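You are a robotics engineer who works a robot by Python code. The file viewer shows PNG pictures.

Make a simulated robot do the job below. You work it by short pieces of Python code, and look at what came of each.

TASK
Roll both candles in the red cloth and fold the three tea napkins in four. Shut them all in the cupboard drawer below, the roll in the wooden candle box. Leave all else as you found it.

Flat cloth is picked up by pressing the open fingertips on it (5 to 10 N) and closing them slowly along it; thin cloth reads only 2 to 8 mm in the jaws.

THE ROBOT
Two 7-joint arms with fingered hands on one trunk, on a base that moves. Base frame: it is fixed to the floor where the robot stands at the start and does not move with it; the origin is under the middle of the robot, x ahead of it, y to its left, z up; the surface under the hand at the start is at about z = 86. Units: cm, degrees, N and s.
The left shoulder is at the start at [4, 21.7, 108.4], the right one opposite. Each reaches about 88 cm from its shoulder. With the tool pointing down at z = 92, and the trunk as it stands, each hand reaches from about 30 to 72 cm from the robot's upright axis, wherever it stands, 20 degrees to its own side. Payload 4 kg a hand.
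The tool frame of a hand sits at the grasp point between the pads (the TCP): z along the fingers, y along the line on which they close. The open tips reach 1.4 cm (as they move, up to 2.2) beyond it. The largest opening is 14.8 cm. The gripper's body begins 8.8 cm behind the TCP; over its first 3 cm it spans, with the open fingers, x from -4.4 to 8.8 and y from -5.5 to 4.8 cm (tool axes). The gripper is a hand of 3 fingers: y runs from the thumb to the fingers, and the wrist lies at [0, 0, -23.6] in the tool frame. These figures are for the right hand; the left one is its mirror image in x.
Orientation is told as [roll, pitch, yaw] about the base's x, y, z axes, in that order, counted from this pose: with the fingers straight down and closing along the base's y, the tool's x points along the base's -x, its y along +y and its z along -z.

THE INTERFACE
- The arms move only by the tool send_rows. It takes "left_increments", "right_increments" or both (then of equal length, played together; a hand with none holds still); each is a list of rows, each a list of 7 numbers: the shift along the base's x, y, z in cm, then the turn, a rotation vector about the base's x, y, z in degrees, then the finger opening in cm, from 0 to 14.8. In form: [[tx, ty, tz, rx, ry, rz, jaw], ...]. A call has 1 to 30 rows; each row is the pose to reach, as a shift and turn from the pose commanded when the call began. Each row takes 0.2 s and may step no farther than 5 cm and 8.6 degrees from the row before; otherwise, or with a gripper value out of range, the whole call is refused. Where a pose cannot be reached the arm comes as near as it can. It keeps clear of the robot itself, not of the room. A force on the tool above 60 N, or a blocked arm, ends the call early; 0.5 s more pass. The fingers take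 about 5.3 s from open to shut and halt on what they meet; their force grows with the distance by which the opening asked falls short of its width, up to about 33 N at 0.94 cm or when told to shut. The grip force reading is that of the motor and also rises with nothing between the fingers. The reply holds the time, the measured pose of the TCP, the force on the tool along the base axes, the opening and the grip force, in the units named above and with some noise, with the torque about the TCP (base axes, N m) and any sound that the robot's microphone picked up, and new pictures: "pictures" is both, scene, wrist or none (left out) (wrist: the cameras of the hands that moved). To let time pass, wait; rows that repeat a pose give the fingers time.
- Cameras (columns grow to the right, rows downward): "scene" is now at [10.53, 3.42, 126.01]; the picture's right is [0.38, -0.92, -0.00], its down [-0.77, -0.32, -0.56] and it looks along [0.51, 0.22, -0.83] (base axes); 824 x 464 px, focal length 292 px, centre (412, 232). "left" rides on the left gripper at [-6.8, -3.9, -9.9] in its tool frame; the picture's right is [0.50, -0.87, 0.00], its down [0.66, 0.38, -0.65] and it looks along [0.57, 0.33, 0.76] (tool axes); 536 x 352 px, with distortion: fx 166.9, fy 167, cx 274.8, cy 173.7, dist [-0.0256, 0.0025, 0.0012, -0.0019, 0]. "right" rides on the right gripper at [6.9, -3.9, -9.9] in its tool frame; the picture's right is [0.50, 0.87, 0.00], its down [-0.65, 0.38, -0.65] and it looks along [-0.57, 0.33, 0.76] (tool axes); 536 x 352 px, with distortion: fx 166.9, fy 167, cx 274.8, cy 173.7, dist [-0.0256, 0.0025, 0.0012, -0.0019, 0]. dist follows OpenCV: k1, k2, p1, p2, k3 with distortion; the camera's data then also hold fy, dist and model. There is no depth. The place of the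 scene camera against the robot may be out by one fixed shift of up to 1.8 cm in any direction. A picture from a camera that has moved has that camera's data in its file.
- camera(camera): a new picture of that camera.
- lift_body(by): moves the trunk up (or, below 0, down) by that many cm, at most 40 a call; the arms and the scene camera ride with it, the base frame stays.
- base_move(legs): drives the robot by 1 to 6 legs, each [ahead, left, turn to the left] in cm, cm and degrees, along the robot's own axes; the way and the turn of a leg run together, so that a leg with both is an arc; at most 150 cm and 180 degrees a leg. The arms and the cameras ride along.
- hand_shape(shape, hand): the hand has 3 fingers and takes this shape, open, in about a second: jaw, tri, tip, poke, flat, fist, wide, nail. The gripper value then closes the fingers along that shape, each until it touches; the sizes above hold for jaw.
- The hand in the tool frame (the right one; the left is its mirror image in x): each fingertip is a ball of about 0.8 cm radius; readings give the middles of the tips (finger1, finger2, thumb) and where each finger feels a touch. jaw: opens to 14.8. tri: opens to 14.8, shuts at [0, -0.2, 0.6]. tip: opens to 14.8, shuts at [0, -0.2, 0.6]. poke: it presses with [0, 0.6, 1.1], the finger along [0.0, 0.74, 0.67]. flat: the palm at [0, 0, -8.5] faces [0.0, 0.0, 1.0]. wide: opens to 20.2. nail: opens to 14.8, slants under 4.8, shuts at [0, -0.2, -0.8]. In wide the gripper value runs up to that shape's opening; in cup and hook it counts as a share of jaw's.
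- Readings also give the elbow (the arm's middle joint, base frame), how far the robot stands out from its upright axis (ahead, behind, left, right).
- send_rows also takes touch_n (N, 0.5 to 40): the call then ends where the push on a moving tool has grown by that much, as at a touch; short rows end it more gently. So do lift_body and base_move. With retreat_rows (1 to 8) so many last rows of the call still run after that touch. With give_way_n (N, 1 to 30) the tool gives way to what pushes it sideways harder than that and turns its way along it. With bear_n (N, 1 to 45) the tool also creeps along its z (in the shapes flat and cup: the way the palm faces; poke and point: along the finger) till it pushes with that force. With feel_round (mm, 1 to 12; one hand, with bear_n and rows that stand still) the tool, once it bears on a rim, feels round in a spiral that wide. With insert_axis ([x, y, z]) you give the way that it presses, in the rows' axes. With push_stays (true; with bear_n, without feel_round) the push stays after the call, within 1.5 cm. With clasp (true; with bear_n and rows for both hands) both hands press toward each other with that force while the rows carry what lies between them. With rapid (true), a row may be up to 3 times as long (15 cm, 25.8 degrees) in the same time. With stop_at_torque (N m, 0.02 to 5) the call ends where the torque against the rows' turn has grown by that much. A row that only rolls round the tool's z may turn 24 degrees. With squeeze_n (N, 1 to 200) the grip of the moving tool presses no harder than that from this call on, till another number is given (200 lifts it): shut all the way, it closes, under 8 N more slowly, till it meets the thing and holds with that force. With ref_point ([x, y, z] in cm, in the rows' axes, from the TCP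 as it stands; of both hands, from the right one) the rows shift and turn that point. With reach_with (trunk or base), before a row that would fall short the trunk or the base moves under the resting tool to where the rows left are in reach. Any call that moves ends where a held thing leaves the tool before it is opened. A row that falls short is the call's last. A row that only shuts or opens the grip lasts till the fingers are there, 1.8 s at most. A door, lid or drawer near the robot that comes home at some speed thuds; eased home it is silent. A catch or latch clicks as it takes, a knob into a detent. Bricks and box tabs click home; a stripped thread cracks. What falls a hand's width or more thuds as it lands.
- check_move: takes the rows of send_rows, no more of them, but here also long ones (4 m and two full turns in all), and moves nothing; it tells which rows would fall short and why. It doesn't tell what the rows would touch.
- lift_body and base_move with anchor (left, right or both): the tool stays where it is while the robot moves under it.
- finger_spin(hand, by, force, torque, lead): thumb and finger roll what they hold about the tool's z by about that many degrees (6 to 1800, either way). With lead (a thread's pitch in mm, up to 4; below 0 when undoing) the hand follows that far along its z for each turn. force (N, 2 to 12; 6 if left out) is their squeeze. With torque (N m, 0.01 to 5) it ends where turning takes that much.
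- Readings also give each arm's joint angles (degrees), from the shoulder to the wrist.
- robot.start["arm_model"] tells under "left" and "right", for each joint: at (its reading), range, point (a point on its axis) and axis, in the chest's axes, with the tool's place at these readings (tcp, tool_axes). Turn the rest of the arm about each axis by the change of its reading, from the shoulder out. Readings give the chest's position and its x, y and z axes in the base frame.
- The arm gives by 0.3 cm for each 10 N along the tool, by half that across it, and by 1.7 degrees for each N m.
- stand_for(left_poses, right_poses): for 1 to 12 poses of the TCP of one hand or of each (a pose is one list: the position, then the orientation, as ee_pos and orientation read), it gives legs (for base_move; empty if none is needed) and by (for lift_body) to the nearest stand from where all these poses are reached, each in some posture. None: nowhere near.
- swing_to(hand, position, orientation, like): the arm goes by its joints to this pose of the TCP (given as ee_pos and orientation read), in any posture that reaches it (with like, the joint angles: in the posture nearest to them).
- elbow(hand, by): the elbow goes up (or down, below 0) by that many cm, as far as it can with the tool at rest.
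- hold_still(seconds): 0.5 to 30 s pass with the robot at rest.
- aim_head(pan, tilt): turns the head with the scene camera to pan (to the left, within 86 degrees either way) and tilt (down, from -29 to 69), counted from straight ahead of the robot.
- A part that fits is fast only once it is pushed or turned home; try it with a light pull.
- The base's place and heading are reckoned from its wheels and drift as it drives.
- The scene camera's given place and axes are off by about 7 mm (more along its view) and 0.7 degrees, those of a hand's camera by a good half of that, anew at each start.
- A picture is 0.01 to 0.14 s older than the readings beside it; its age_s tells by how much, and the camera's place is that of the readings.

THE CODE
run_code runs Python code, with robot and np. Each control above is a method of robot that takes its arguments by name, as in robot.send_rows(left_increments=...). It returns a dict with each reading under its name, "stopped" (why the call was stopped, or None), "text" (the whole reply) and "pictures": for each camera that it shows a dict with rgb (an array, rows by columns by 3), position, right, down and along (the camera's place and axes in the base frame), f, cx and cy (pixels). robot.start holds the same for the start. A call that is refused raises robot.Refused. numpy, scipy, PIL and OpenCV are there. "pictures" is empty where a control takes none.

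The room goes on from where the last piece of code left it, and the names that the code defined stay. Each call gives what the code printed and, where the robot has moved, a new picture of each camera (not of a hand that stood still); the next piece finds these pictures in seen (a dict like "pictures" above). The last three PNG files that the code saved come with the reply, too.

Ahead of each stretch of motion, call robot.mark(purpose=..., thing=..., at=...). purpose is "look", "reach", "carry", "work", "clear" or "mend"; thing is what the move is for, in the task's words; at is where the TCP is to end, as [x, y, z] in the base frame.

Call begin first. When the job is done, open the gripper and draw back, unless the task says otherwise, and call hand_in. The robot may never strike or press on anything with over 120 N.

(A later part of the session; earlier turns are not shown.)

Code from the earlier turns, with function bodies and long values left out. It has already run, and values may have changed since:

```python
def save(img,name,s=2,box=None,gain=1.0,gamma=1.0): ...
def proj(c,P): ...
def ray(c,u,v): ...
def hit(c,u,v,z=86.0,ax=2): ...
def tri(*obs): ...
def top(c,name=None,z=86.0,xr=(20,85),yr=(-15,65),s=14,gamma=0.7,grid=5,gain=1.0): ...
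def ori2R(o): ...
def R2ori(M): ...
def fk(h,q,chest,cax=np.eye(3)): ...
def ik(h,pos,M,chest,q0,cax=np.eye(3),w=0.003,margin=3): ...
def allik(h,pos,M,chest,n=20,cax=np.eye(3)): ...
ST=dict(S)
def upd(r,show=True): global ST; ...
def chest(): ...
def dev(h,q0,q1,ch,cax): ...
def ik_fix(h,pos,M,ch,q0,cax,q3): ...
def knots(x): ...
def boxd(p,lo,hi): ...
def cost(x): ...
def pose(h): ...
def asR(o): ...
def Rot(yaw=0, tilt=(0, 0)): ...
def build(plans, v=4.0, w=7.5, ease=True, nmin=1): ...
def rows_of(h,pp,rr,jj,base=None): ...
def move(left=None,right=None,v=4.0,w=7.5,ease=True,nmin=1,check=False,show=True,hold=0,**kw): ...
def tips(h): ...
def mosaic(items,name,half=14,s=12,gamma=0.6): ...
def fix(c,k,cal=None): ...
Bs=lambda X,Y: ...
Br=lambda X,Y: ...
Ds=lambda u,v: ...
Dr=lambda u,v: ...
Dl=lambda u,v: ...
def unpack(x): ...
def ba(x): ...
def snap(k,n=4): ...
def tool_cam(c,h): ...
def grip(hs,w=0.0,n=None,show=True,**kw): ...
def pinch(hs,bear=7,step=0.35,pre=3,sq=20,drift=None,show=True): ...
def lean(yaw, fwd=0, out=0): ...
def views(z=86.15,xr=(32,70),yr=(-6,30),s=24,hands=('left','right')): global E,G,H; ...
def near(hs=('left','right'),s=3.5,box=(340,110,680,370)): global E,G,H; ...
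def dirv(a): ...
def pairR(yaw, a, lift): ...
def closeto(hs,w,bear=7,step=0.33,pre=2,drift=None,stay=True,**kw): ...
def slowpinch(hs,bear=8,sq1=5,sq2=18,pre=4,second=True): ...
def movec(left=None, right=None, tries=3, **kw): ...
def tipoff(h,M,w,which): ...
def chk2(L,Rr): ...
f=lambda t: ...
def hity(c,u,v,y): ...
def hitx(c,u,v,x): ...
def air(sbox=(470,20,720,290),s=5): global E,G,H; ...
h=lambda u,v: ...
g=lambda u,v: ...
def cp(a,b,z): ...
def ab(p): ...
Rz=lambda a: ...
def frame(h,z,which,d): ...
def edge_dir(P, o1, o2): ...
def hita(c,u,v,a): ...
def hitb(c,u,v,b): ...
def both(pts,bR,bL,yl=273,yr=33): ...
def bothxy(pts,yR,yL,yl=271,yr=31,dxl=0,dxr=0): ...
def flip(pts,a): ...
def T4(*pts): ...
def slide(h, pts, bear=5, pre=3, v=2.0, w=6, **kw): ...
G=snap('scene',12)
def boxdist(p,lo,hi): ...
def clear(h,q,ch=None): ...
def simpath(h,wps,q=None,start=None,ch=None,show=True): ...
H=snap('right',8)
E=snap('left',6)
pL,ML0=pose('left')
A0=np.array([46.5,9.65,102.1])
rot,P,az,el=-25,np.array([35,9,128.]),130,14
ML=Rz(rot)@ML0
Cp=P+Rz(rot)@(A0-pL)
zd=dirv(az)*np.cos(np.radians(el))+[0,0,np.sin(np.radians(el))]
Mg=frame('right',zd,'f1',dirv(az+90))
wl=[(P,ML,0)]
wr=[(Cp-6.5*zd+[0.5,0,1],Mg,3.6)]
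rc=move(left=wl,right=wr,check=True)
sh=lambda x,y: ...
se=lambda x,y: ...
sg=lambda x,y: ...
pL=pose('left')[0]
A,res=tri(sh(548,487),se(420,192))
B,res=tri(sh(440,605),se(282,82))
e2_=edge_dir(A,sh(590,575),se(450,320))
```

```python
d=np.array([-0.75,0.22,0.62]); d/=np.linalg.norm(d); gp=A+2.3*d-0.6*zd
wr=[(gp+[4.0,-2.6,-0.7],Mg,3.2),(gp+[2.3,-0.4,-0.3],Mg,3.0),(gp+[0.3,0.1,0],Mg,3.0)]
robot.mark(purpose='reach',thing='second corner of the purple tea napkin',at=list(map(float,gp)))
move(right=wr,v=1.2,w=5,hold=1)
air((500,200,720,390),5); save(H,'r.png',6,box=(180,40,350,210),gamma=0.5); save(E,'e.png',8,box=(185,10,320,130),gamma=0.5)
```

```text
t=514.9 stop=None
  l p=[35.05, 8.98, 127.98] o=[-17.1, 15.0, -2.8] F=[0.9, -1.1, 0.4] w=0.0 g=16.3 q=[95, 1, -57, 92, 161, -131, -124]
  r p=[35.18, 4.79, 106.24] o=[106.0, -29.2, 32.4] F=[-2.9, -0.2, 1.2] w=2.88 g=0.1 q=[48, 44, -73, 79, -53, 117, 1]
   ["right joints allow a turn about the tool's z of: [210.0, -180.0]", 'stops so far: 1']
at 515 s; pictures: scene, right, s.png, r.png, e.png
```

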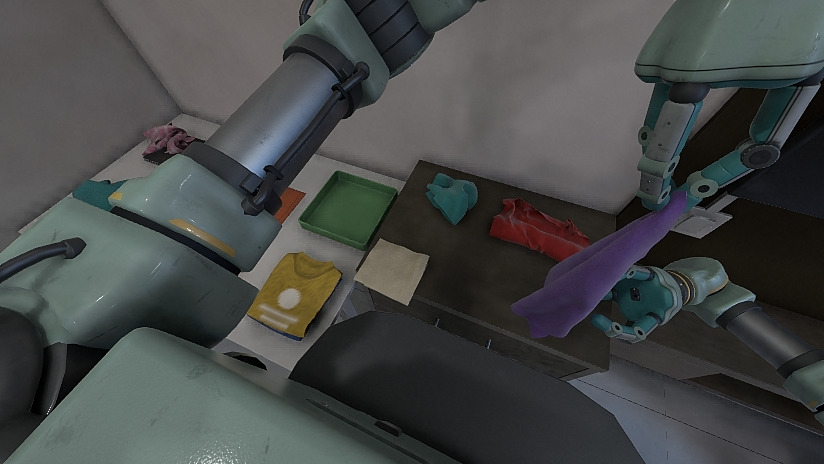

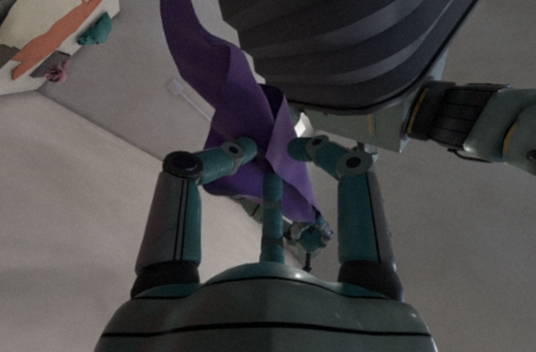

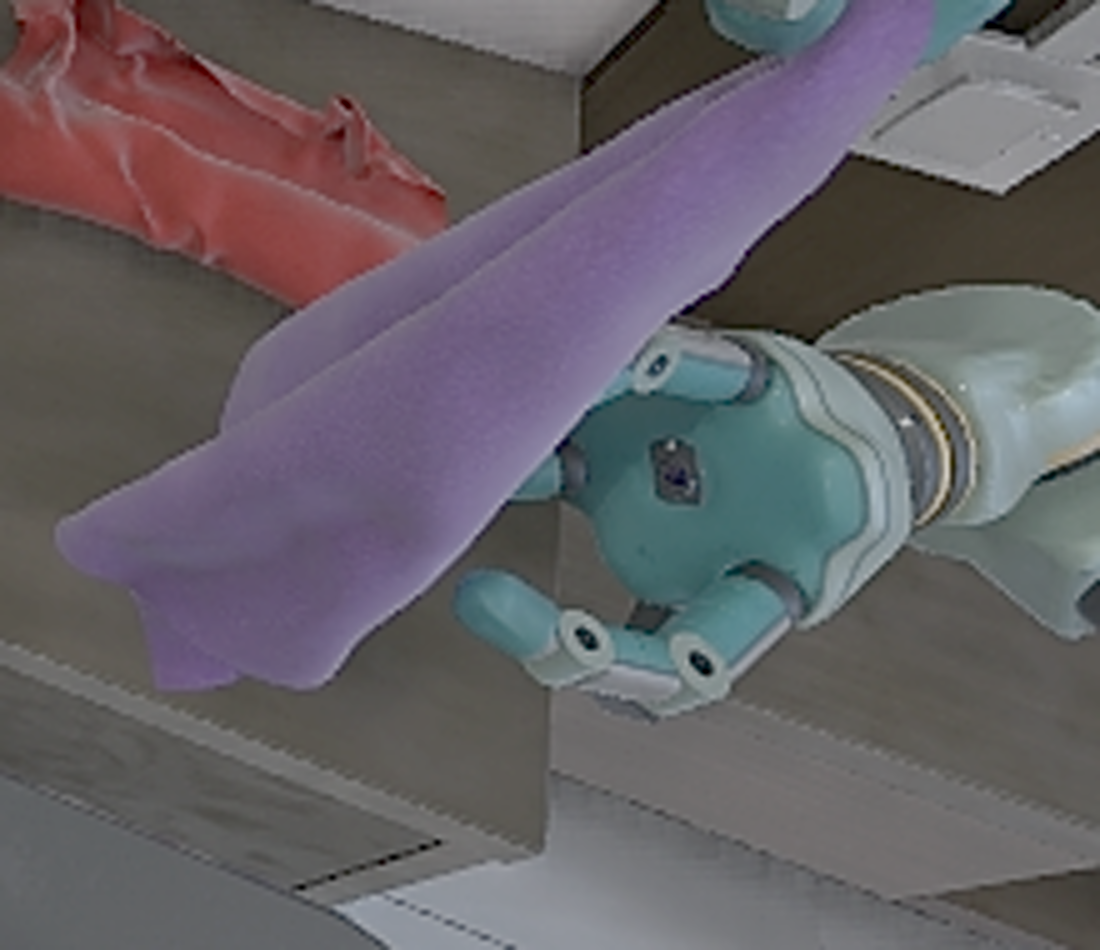

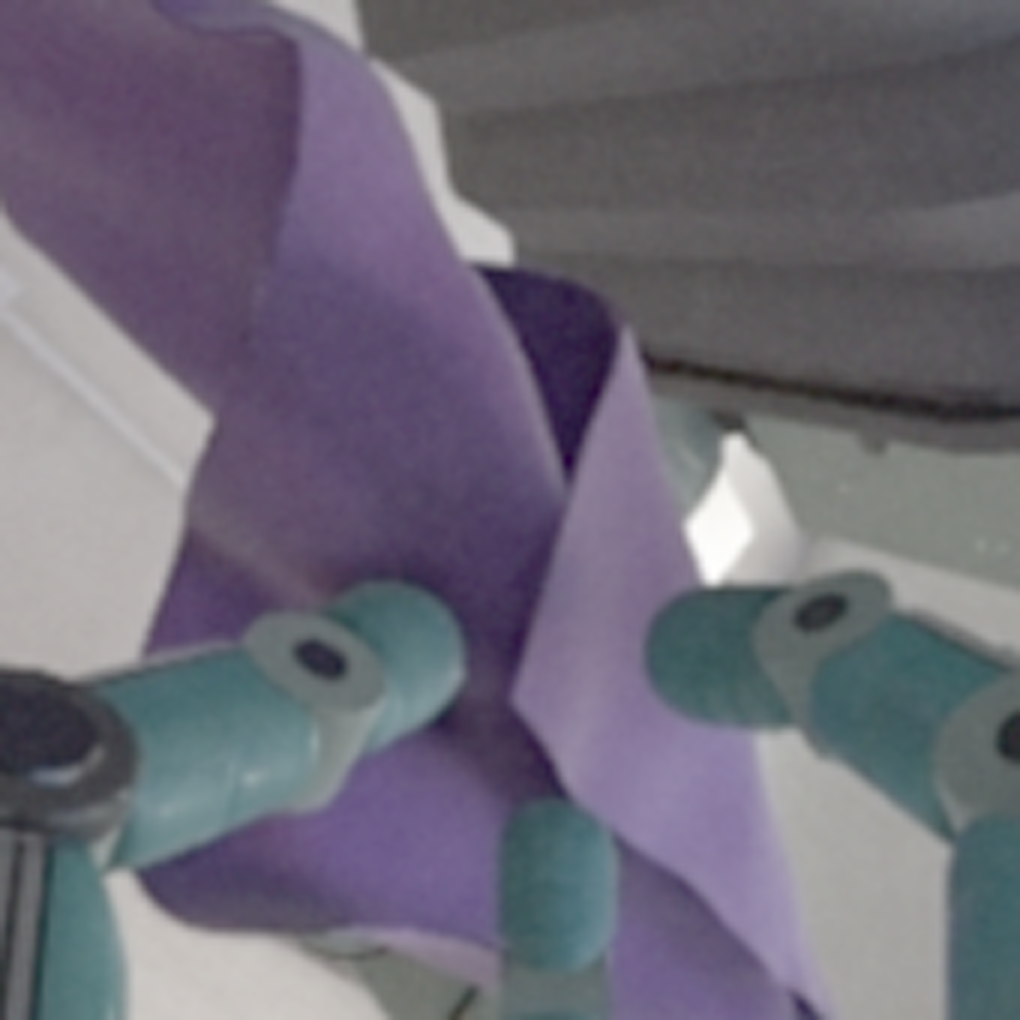

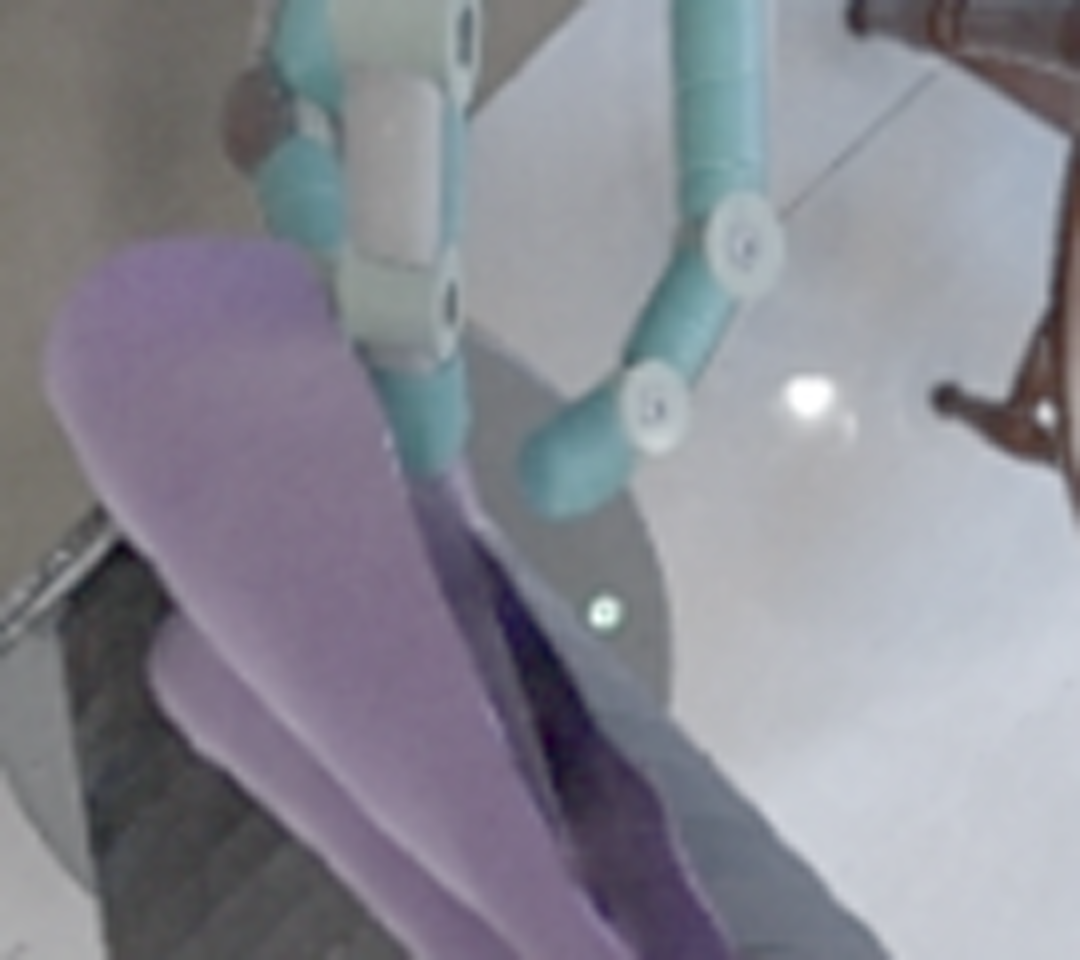

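```python
pr,Mr=pose('right')
print((proj(H,A)-[180,40])*6, 'A in tool',(Mr.T@(A-pr)).round(2),'tips',ST['right_fingertips'])
for k in (0,1,2,3,4): print(k,(proj(H,A+k*np.array([-0.05,0.25,0.96]))-[180,40])*6,(Mr.T@(A+k*np.array([-0.05,0.25,0.96])-pr)).round(1))
d_=ray(H,*sh(512,700)[1:])
for t in (11,12,13,14,15): P_=H['position']+t*d_; print(t,P_.round(1),(Mr.T@(P_-pr)).round(1),np.linalg.norm(P_-pL).round(1))
print(tri(sh(625,328),sg(320,685)))
```

```text
[462.780225   790.12087374] A in tool [-0.1  -1.27 -1.13] tips [[1.98, 1.08, 0.53], [-1.95, 1.23, 0.54], [-0.02, -2.32, 0.56]]
0 [462.780225   790.12087374] [-0.1 -1.3 -1.1]
1 [495.09862434 816.5877005 ] [-0.6 -0.6 -0.7]
2 [523.36101924 839.73533284] [-1.2  0.1 -0.2]
3 [548.28106041 860.14736484] [-1.7  0.8  0.2]
4 [570.4152121  878.27894511] [-2.3  1.5  0.7]
11 [ 35.3   3.7 103.9] [ 1.6 -1.5 -1.5] 24.7
12 [ 35.1   4.4 104.5] [ 1.1 -1.3 -0.6] 23.9
13 [ 34.9   5.2 105.2] [ 0.6 -1.   0.2] 23.1
14 [ 34.7   5.9 105.8] [ 0.  -0.8  1. ] 22.4
15 [ 34.5   6.6 106.4] [-0.5 -0.6  1.8] 21.7
(array([ 29.48,   6.92, 104.2 ]), array([0.02, 0.02]))
at 515 s; pictures: none, as the robot has not moved
```

```python
robot.mark(purpose='mend',thing='second corner of the purple tea napkin',at=list(map(float,pr+[-0.3,0.7,0])))
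move(right=[(pr+[1.9,0.2,-0.3],Mg,3.0),(pr+[1.3,1.3,-0.2],Mg,3.0),(pr+[-0.2,0.9,0],Mg,3.0)],v=0.8,w=5,hold=1)
air((500,200,720,390),5); save(H,'r.png',6,box=(180,60,350,230),gamma=0.5); save(E,'e.png',8,box=(185,10,320,130),gamma=0.5)
print((proj(H,A)-[180,60])*6)
```

```text
t=517.1 stop=None
  l p=[35.04, 8.97, 127.98] o=[-17.1, 15.0, -2.8] F=[0.8, -0.8, 0.3] w=0.0 g=16.2 q=[95, 1, -57, 92, 161, -131, -124]
  r p=[35.02, 5.71, 106.23] o=[106.2, -28.7, 31.8] F=[-2.4, -0.8, 0.5] w=2.88 g=0.1 q=[48, 44, -75, 80, -51, 114, 3]
   ["right joints allow a turn about the tool's z of: [210.0, -180.0]", 'stops so far: 1']
[499.54097469 712.51493546]
at 517 s; pictures: scene, right, s.png, r.png, e.png
```

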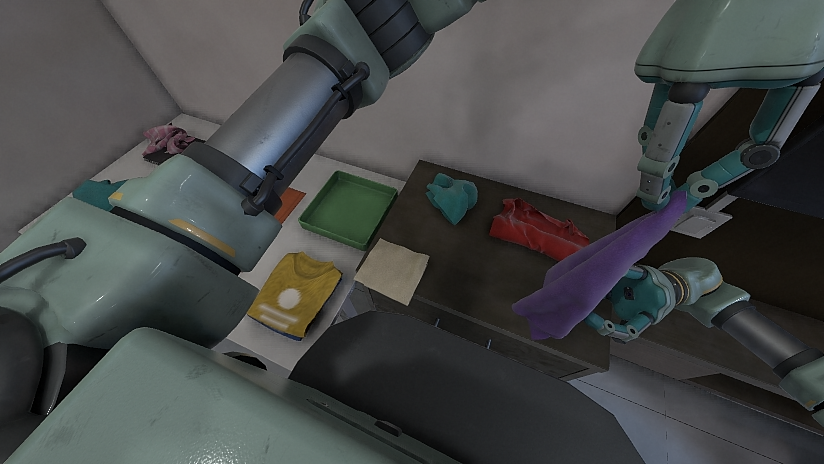

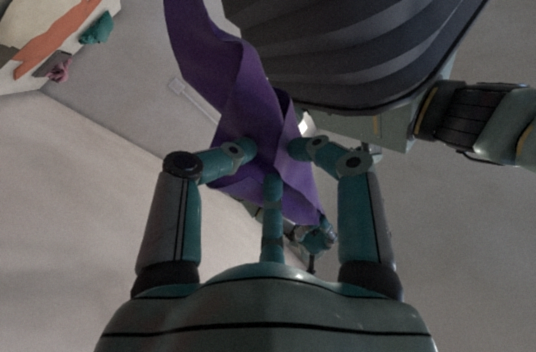

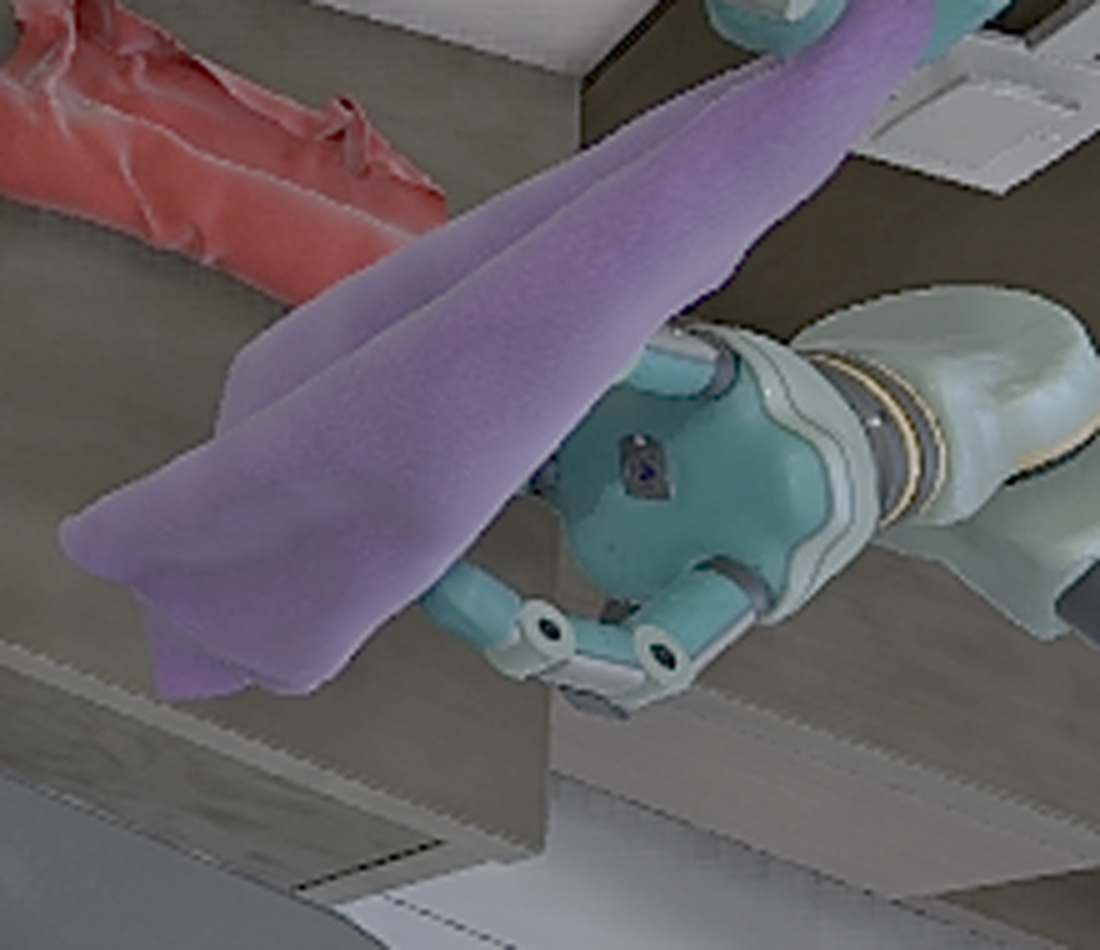

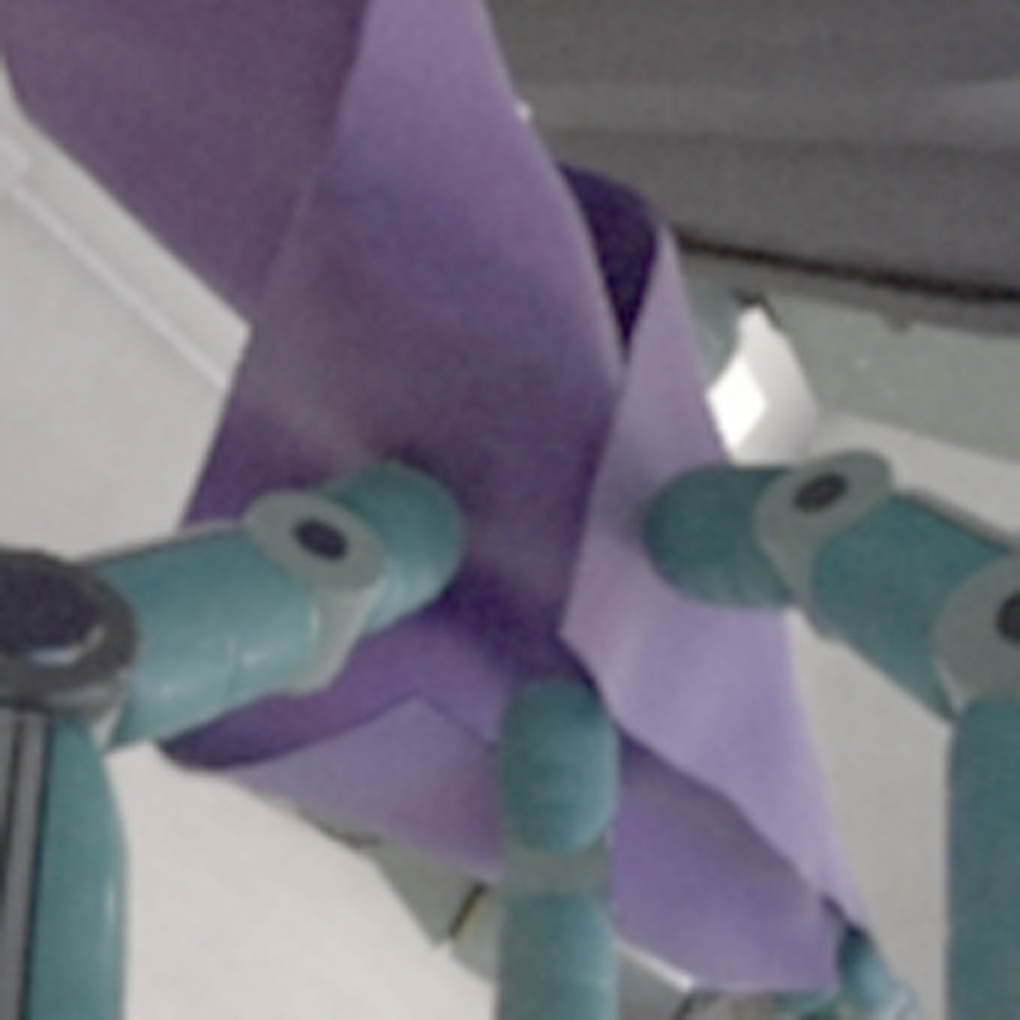

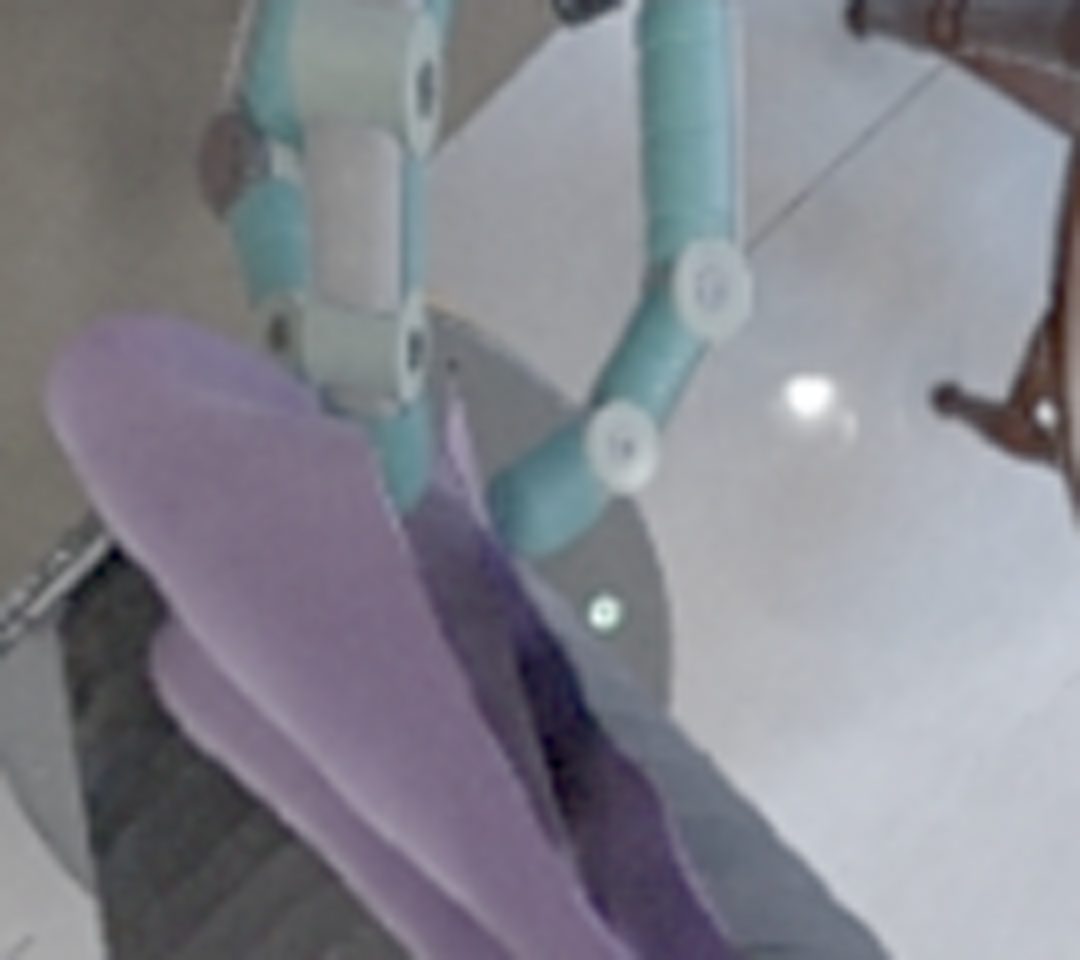

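```python
pr,Mr=pose('right')
A2,res=tri((H,273.3,165),(E,241,56.4)); print(A2,res,(Mr.T@(A2-pr)).round(2))
pc=pr+0.7*Mr[:,2]; print('pinch-corner',(pc-A2).round(2))
sh=lambda x,y:(H,180+x/6-0.4,60+y/6-0.4)
print(tri(sh(662,230),sg(310,692)), tri(sh(625,730),(E,185+480/8,10+510/8)))
```

```text
[ 35.38   4.22 104.4 ] [0.2 0.2] [ 1.3  -0.91 -1.78]
pinch-corner [-0.79  2.01  2.  ]
(array([ 29.14,   7.32, 104.57]), array([0.13, 0.13])) (array([ 34.88,   5.79, 108.75]), array([0.29, 0.29]))
at 517 s; pictures: none, as the robot has not moved
```

```python
move(right=[(pr+[-0.2,-0.1,-0.4],Mg,1.8)],v=1,squeeze_n=16,show=False)
grip('right',0,n=2,squeeze_n=16); print(ST['right_fingertips'])
print('dist',np.linalg.norm(pose('right')[0]-pose('left')[0]))
wl=[((38,12,125),lean(40,-4,30),0),(cp(5,19.0,121),lean(93,0,48),0)]
wr=[((38,-1,112),lean(45,-8,-72),0),(cp(5,-1.8,121),lean(33,0,-35),0)]
simpath('left',wl); simpath('right',wr)
rc=move(left=wl,right=wr,check=True)
if ST['right_gripper_force']>12 and 'every row' in rc['text']:
    robot.mark(purpose='carry',thing='purple tea napkin, spread by two corners',at=list(map(float,wl[-1][0])))
    movec(left=wl,right=wr,v=2.2,w=6,hold=3)
air((480,100,824,420),3)
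```

```text
t=520.8 stop=None
  l p=[35.05, 8.99, 127.98] o=[-17.1, 15.0, -2.8] F=[0.7, -1.1, 0.1] w=0.0 g=16.4 q=[95, 1, -57, 92, 161, -131, -124]
  r p=[34.82, 5.56, 105.82] o=[106.2, -29.2, 31.8] F=[-3.3, -0.5, 1.0] w=0.0 g=16.5 q=[48, 44, -75, 80, -51, 115, 2]
[[0.83, 0.54, 0.8], [-0.6, 0.19, 0.72], [-0.02, -0.59, 0.82]]
dist 22.425061872824354
l [ 38.  12. 125.] q [  87.   14.  -55.  110.  137. -114.  -97.] err 0.00 elb [ 38.  47. 130.] wr [ 39.  24. 145.] clear 43.5
l [ 38.5  11.9 121. ] q [ 72.  23. -52. 122. 116. -92. -60.] err 0.00 elb [ 35.  52. 121.] wr [ 38.  29. 137.] clear 35.2
r [ 38.  -1. 112.] q [ 55.  76. -68. 113. -46.  64.  42.] err 0.00 elb [ 17. -39. 124.] wr [ 40. -23. 119.] clear 18.2
r [ 39.7  -8.8 121. ] q [ 88.  74. -66. 113. -88. 104.  73.] err 0.00 elb [ 20. -38. 130.] wr [ 40. -22. 140.] clear 37.1
15 rows: every row is in reach
left fingertips at the last pose, as now bent (base frame): [[38.5, 12.0, 120.0], [37.8, 11.5, 120.6], [39.2, 11.4, 120.5]]
right fingertips at the last pose, as now bent (base frame): [[38.7, -8.3, 120.4], [40.1, -8.0, 120.7], [40.0, -8.8, 120.0]]
t=526.4 stop=None
  l p=[38.51, 11.87, 120.98] o=[-0.4, 47.8, 92.4] F=[0.7, -1.2, 2.6] w=0.0 g=15.8 q=[74, 23, -53, 122, 115, -89, -59]
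  r p=[39.68, -8.85, 121.02] o=[31.5, -16.3, 28.2] F=[-1.1, 0.7, -1.7] w=0.0 g=15.9 q=[87, 74, -64, 113, -88, 104, 73]
   ["left joints allow a turn about the tool's z of: [150.0, -310.0]", "right joints allow a turn about the tool's z of: [100.0, -240.0]", 'stops so far: 1']
at 531 s; pictures: scene, right, left, s.png, r.png, e.png
```

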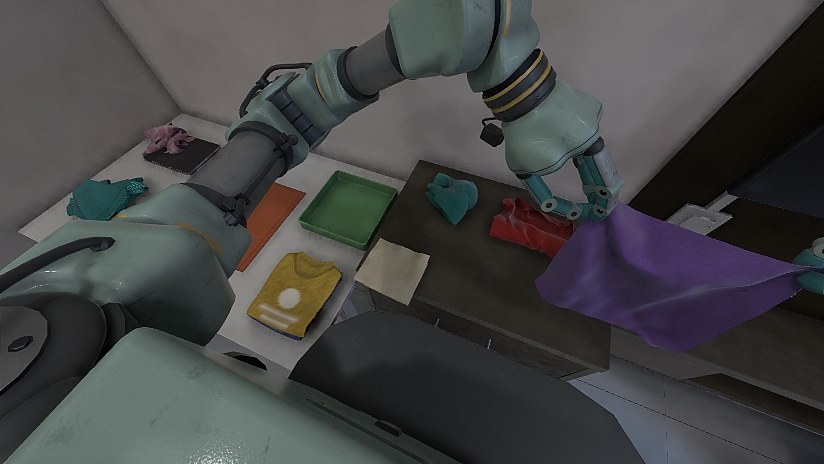

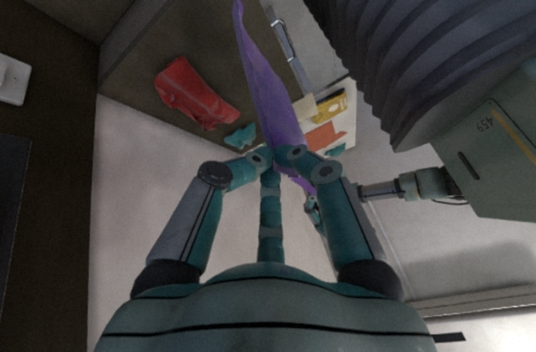

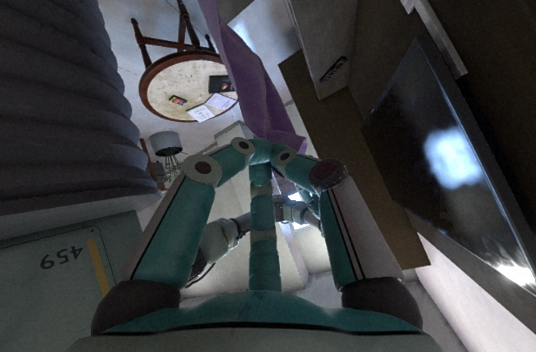

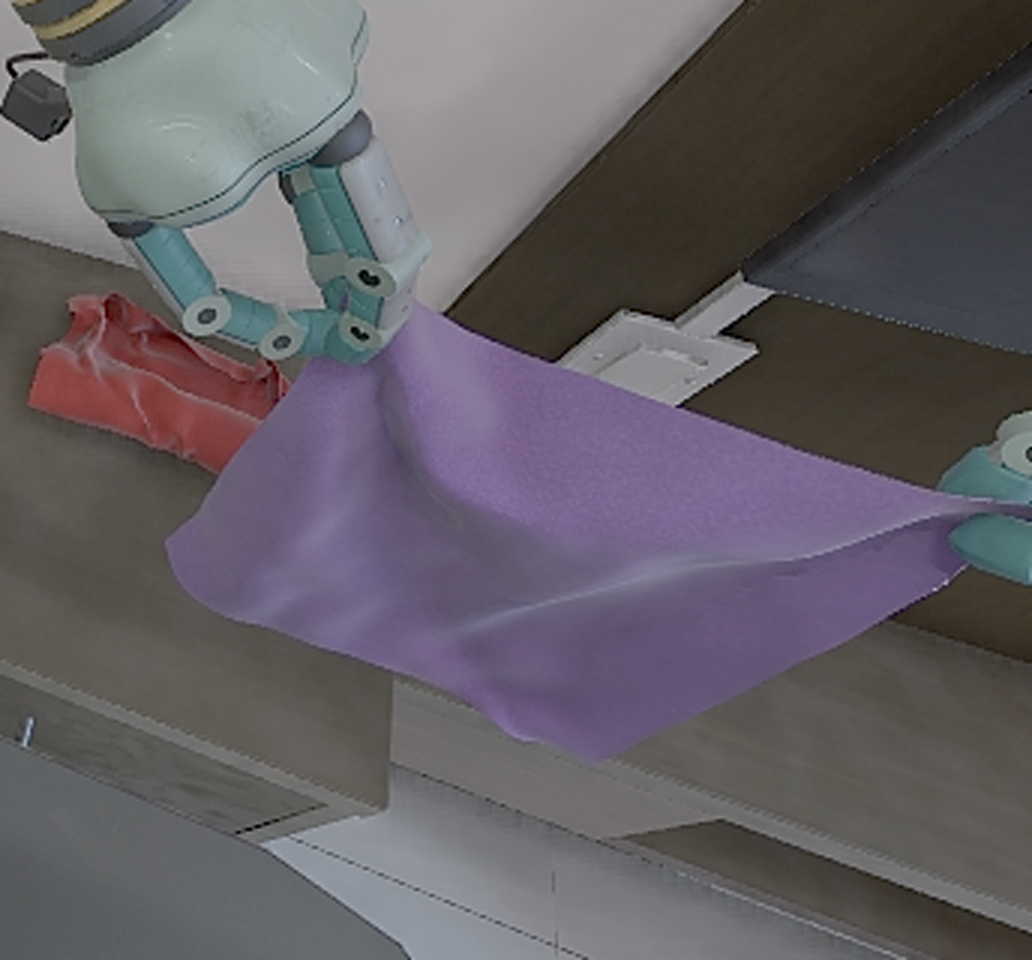

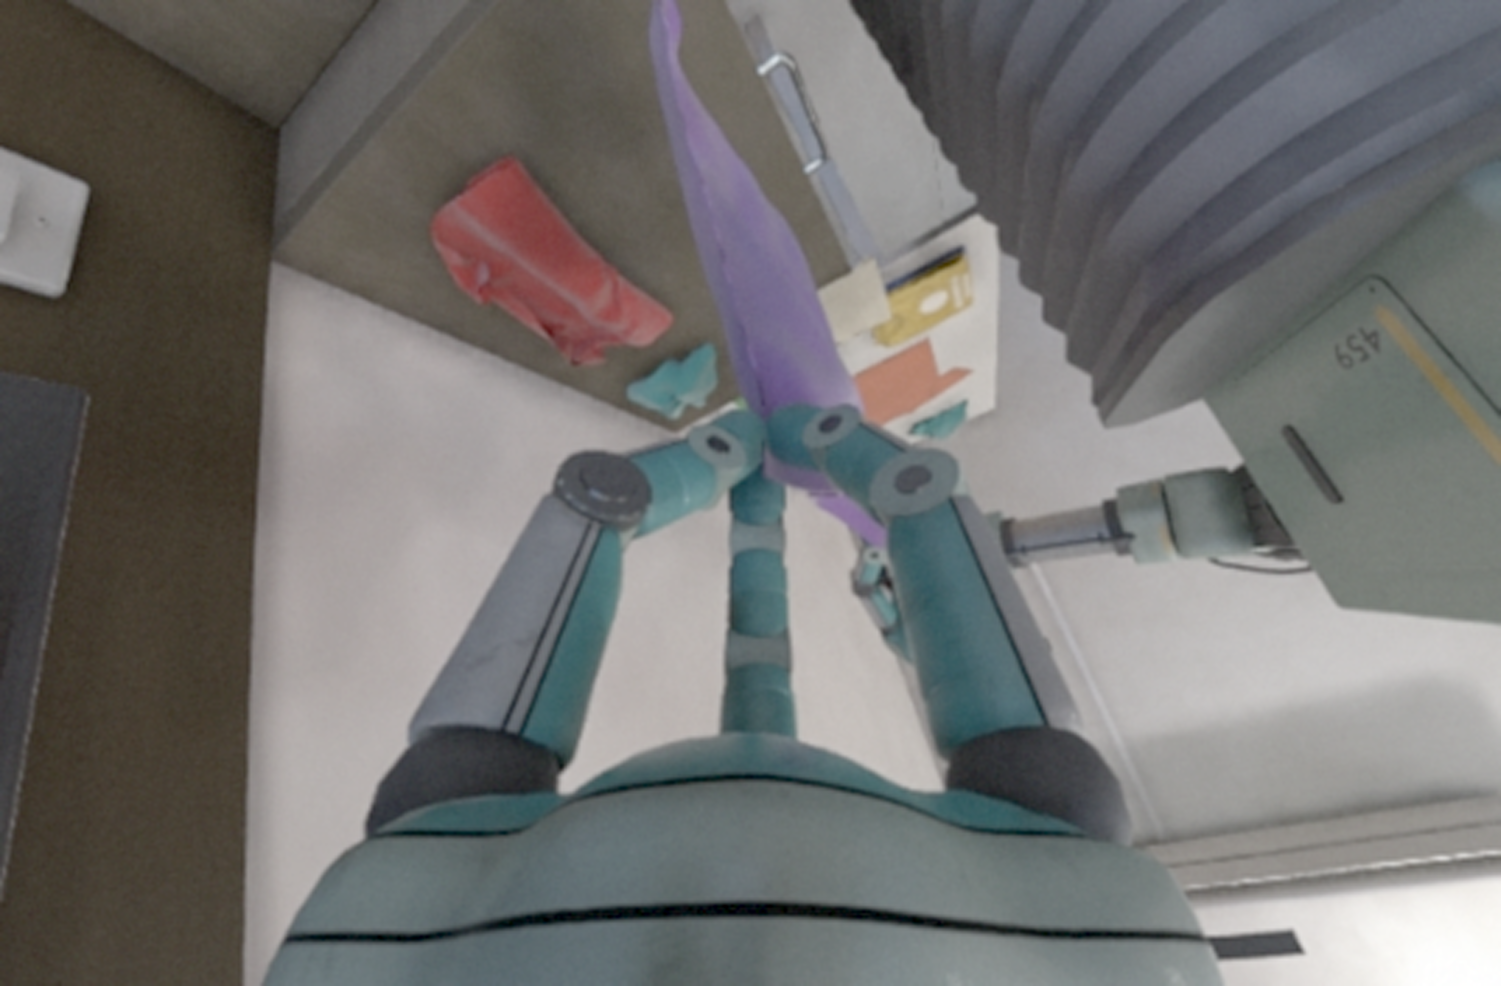

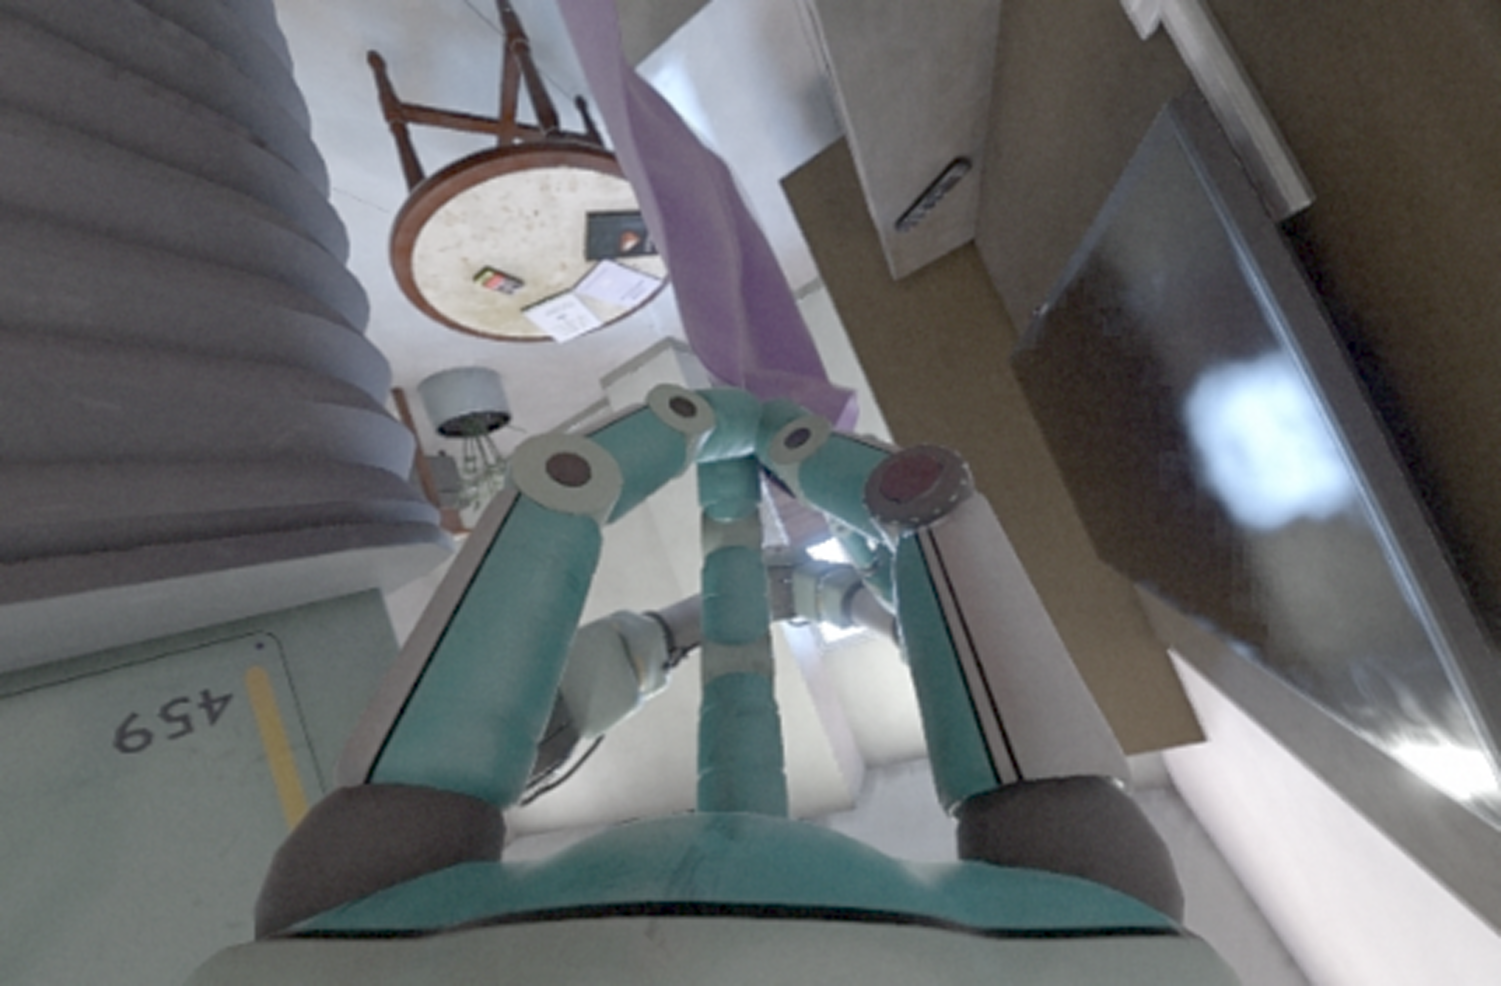

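```python
def both2(pts,bR,bL,yl,yr,ol,orr):
    return dict(left=[(cp(a,bL,z),lean(yl,f,ol),0) for a,z,f in pts], right=[(cp(a,bR,z),lean(yr,f,-orr),0) for a,z,f in pts])
pts=[(0.5,111.5,0),(1.5,109.3,0),(6.5,106.5,-3),(12,103,-6),(19.3,98.3,-8),(15.5,96,0),(11.5,95.2,6),(8,93,12),(5.2,89,16)]
W=both2(pts,-2.1,20.2,93,33,42,32)
for dz in (0,-9):
    c=chest()[0]+[0,0,dz]; print('dz',dz)
    for h in W:
        p,M=pose(h); simpath(h,[W[h][i] for i in (0,4,8)],start=(p+[0,0,dz],M),ch=c)
```

```text
dz 0
l [ 34.   12.9 111.5] q [ 64.  25. -60. 132. 105. -92. -55.] err 0.00 elb [ 33.  53. 116.] wr [ 33.  29. 129.] clear 30.8
l [52.7 13.9 98.3] q [  56.   14.  -54.   76.  112.  -92. -104.] err 0.00 elb [ 33.  47. 111.] wr [ 54.  30. 116.] clear 24.9
l [38.7 13.2 89. ] q [  26.   23.  -55.  115.   65.  -77. -102.] err 0.00 elb [18. 51. 99.] wr [ 33.  29. 106.] clear 15.6
r [ 35.2  -9.4 111.5] q [ 76.  82. -70. 126. -91.  88.  77.] err 0.00 elb [ 15. -40. 128.] wr [ 36. -22. 131.] clear 42.2
r [54.  -8.3 98.3] q [ 73.  50. -81.  71. -95.  95.  50.] err 0.00 elb [ 31. -29. 122.] wr [ 57. -21. 118.] clear 29.5
r [39.9 -9.1 89. ] q [  44.   74.  -77.  114. -105.   41.   76.] err 0.00 elb [ 16. -39. 120.] wr [ 35. -22. 108.] clear 20.8
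dz -9
l [ 34.   12.9 111.5] q [ 79.  24. -58. 130. 118. -92. -49.] err 0.00 elb [ 35.  53. 116.] wr [ 33.  29. 129.] clear 28.6
l [52.7 13.9 98.3] q [ 65.  16. -55.  81. 120. -97. -93.] err 0.00 elb [ 35.  48. 107.] wr [ 54.  30. 116.] clear 20.9
l [38.7 13.2 89. ] q [ 37.  24. -57. 126.  75. -88. -84.] err 0.00 elb [23. 52. 94.] wr [ 33.  29. 106.] clear 11.1
r [ 35.2  -9.4 111.5] q [ 88.  79. -64. 122. -88. 104.  77.] err 0.00 elb [ 17. -40. 121.] wr [ 36. -22. 131.] clear 42.2
r [54.  -8.3 98.3] q [ 81.  52. -78.  75. -98. 105.  52.] err 0.00 elb [ 31. -30. 117.] wr [ 57. -21. 118.] clear 29.5
r [39.9 -9.1 89. ] q [  53.   80.  -74.  123. -103.   52.   78.] err 0.00 elb [ 15. -40. 115.] wr [ 35. -22. 108.] clear 20.8
at 531 s; pictures: none, as the robot has not moved
```

```python
W=both2(pts[:5],-2.1,20.2,93,33,42,32)
rc=move(**W,check=True)
if 'every row' in rc['text']:
    robot.mark(purpose='work',thing='purple tea napkin, first fold',at=list(map(float,W['left'][-1][0])))
    movec(**W,v=1.7,w=5,hold=1)
air((480,160,700,400),4); top(G,'t.png',z=86.2,xr=(28,64),yr=(-16,22),s=24)
```

```text
10 rows: every row is in reach
left fingertips at the last pose, as now bent (base frame): [[52.6, 14.3, 97.3], [51.9, 13.6, 97.9], [53.3, 13.5, 97.7]]
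right fingertips at the last pose, as now bent (base frame): [[52.9, -7.9, 97.7], [54.4, -7.4, 97.9], [54.2, -8.3, 97.4]]
t=536.6 stop=None
  l p=[52.71, 14.1, 98.29] o=[10.3, 41.0, 100.1] F=[-0.2, -1.2, 2.0] w=0.0 g=15.4 q=[56, 14, -55, 78, 111, -91, -102]
  r p=[53.96, -8.28, 98.22] o=[31.8, -8.1, 28.5] F=[-1.9, -0.3, -0.3] w=0.0 g=15.3 q=[73, 51, -81, 73, -93, 93, 51]
   ["left joints allow a turn about the tool's z of: [70.0, -310.0]", "right joints allow a turn about the tool's z of: [120.0, -220.0]", 'stops so far: 1']
at 537 s; pictures: scene, right, left, r.png, e.png, t.png
```

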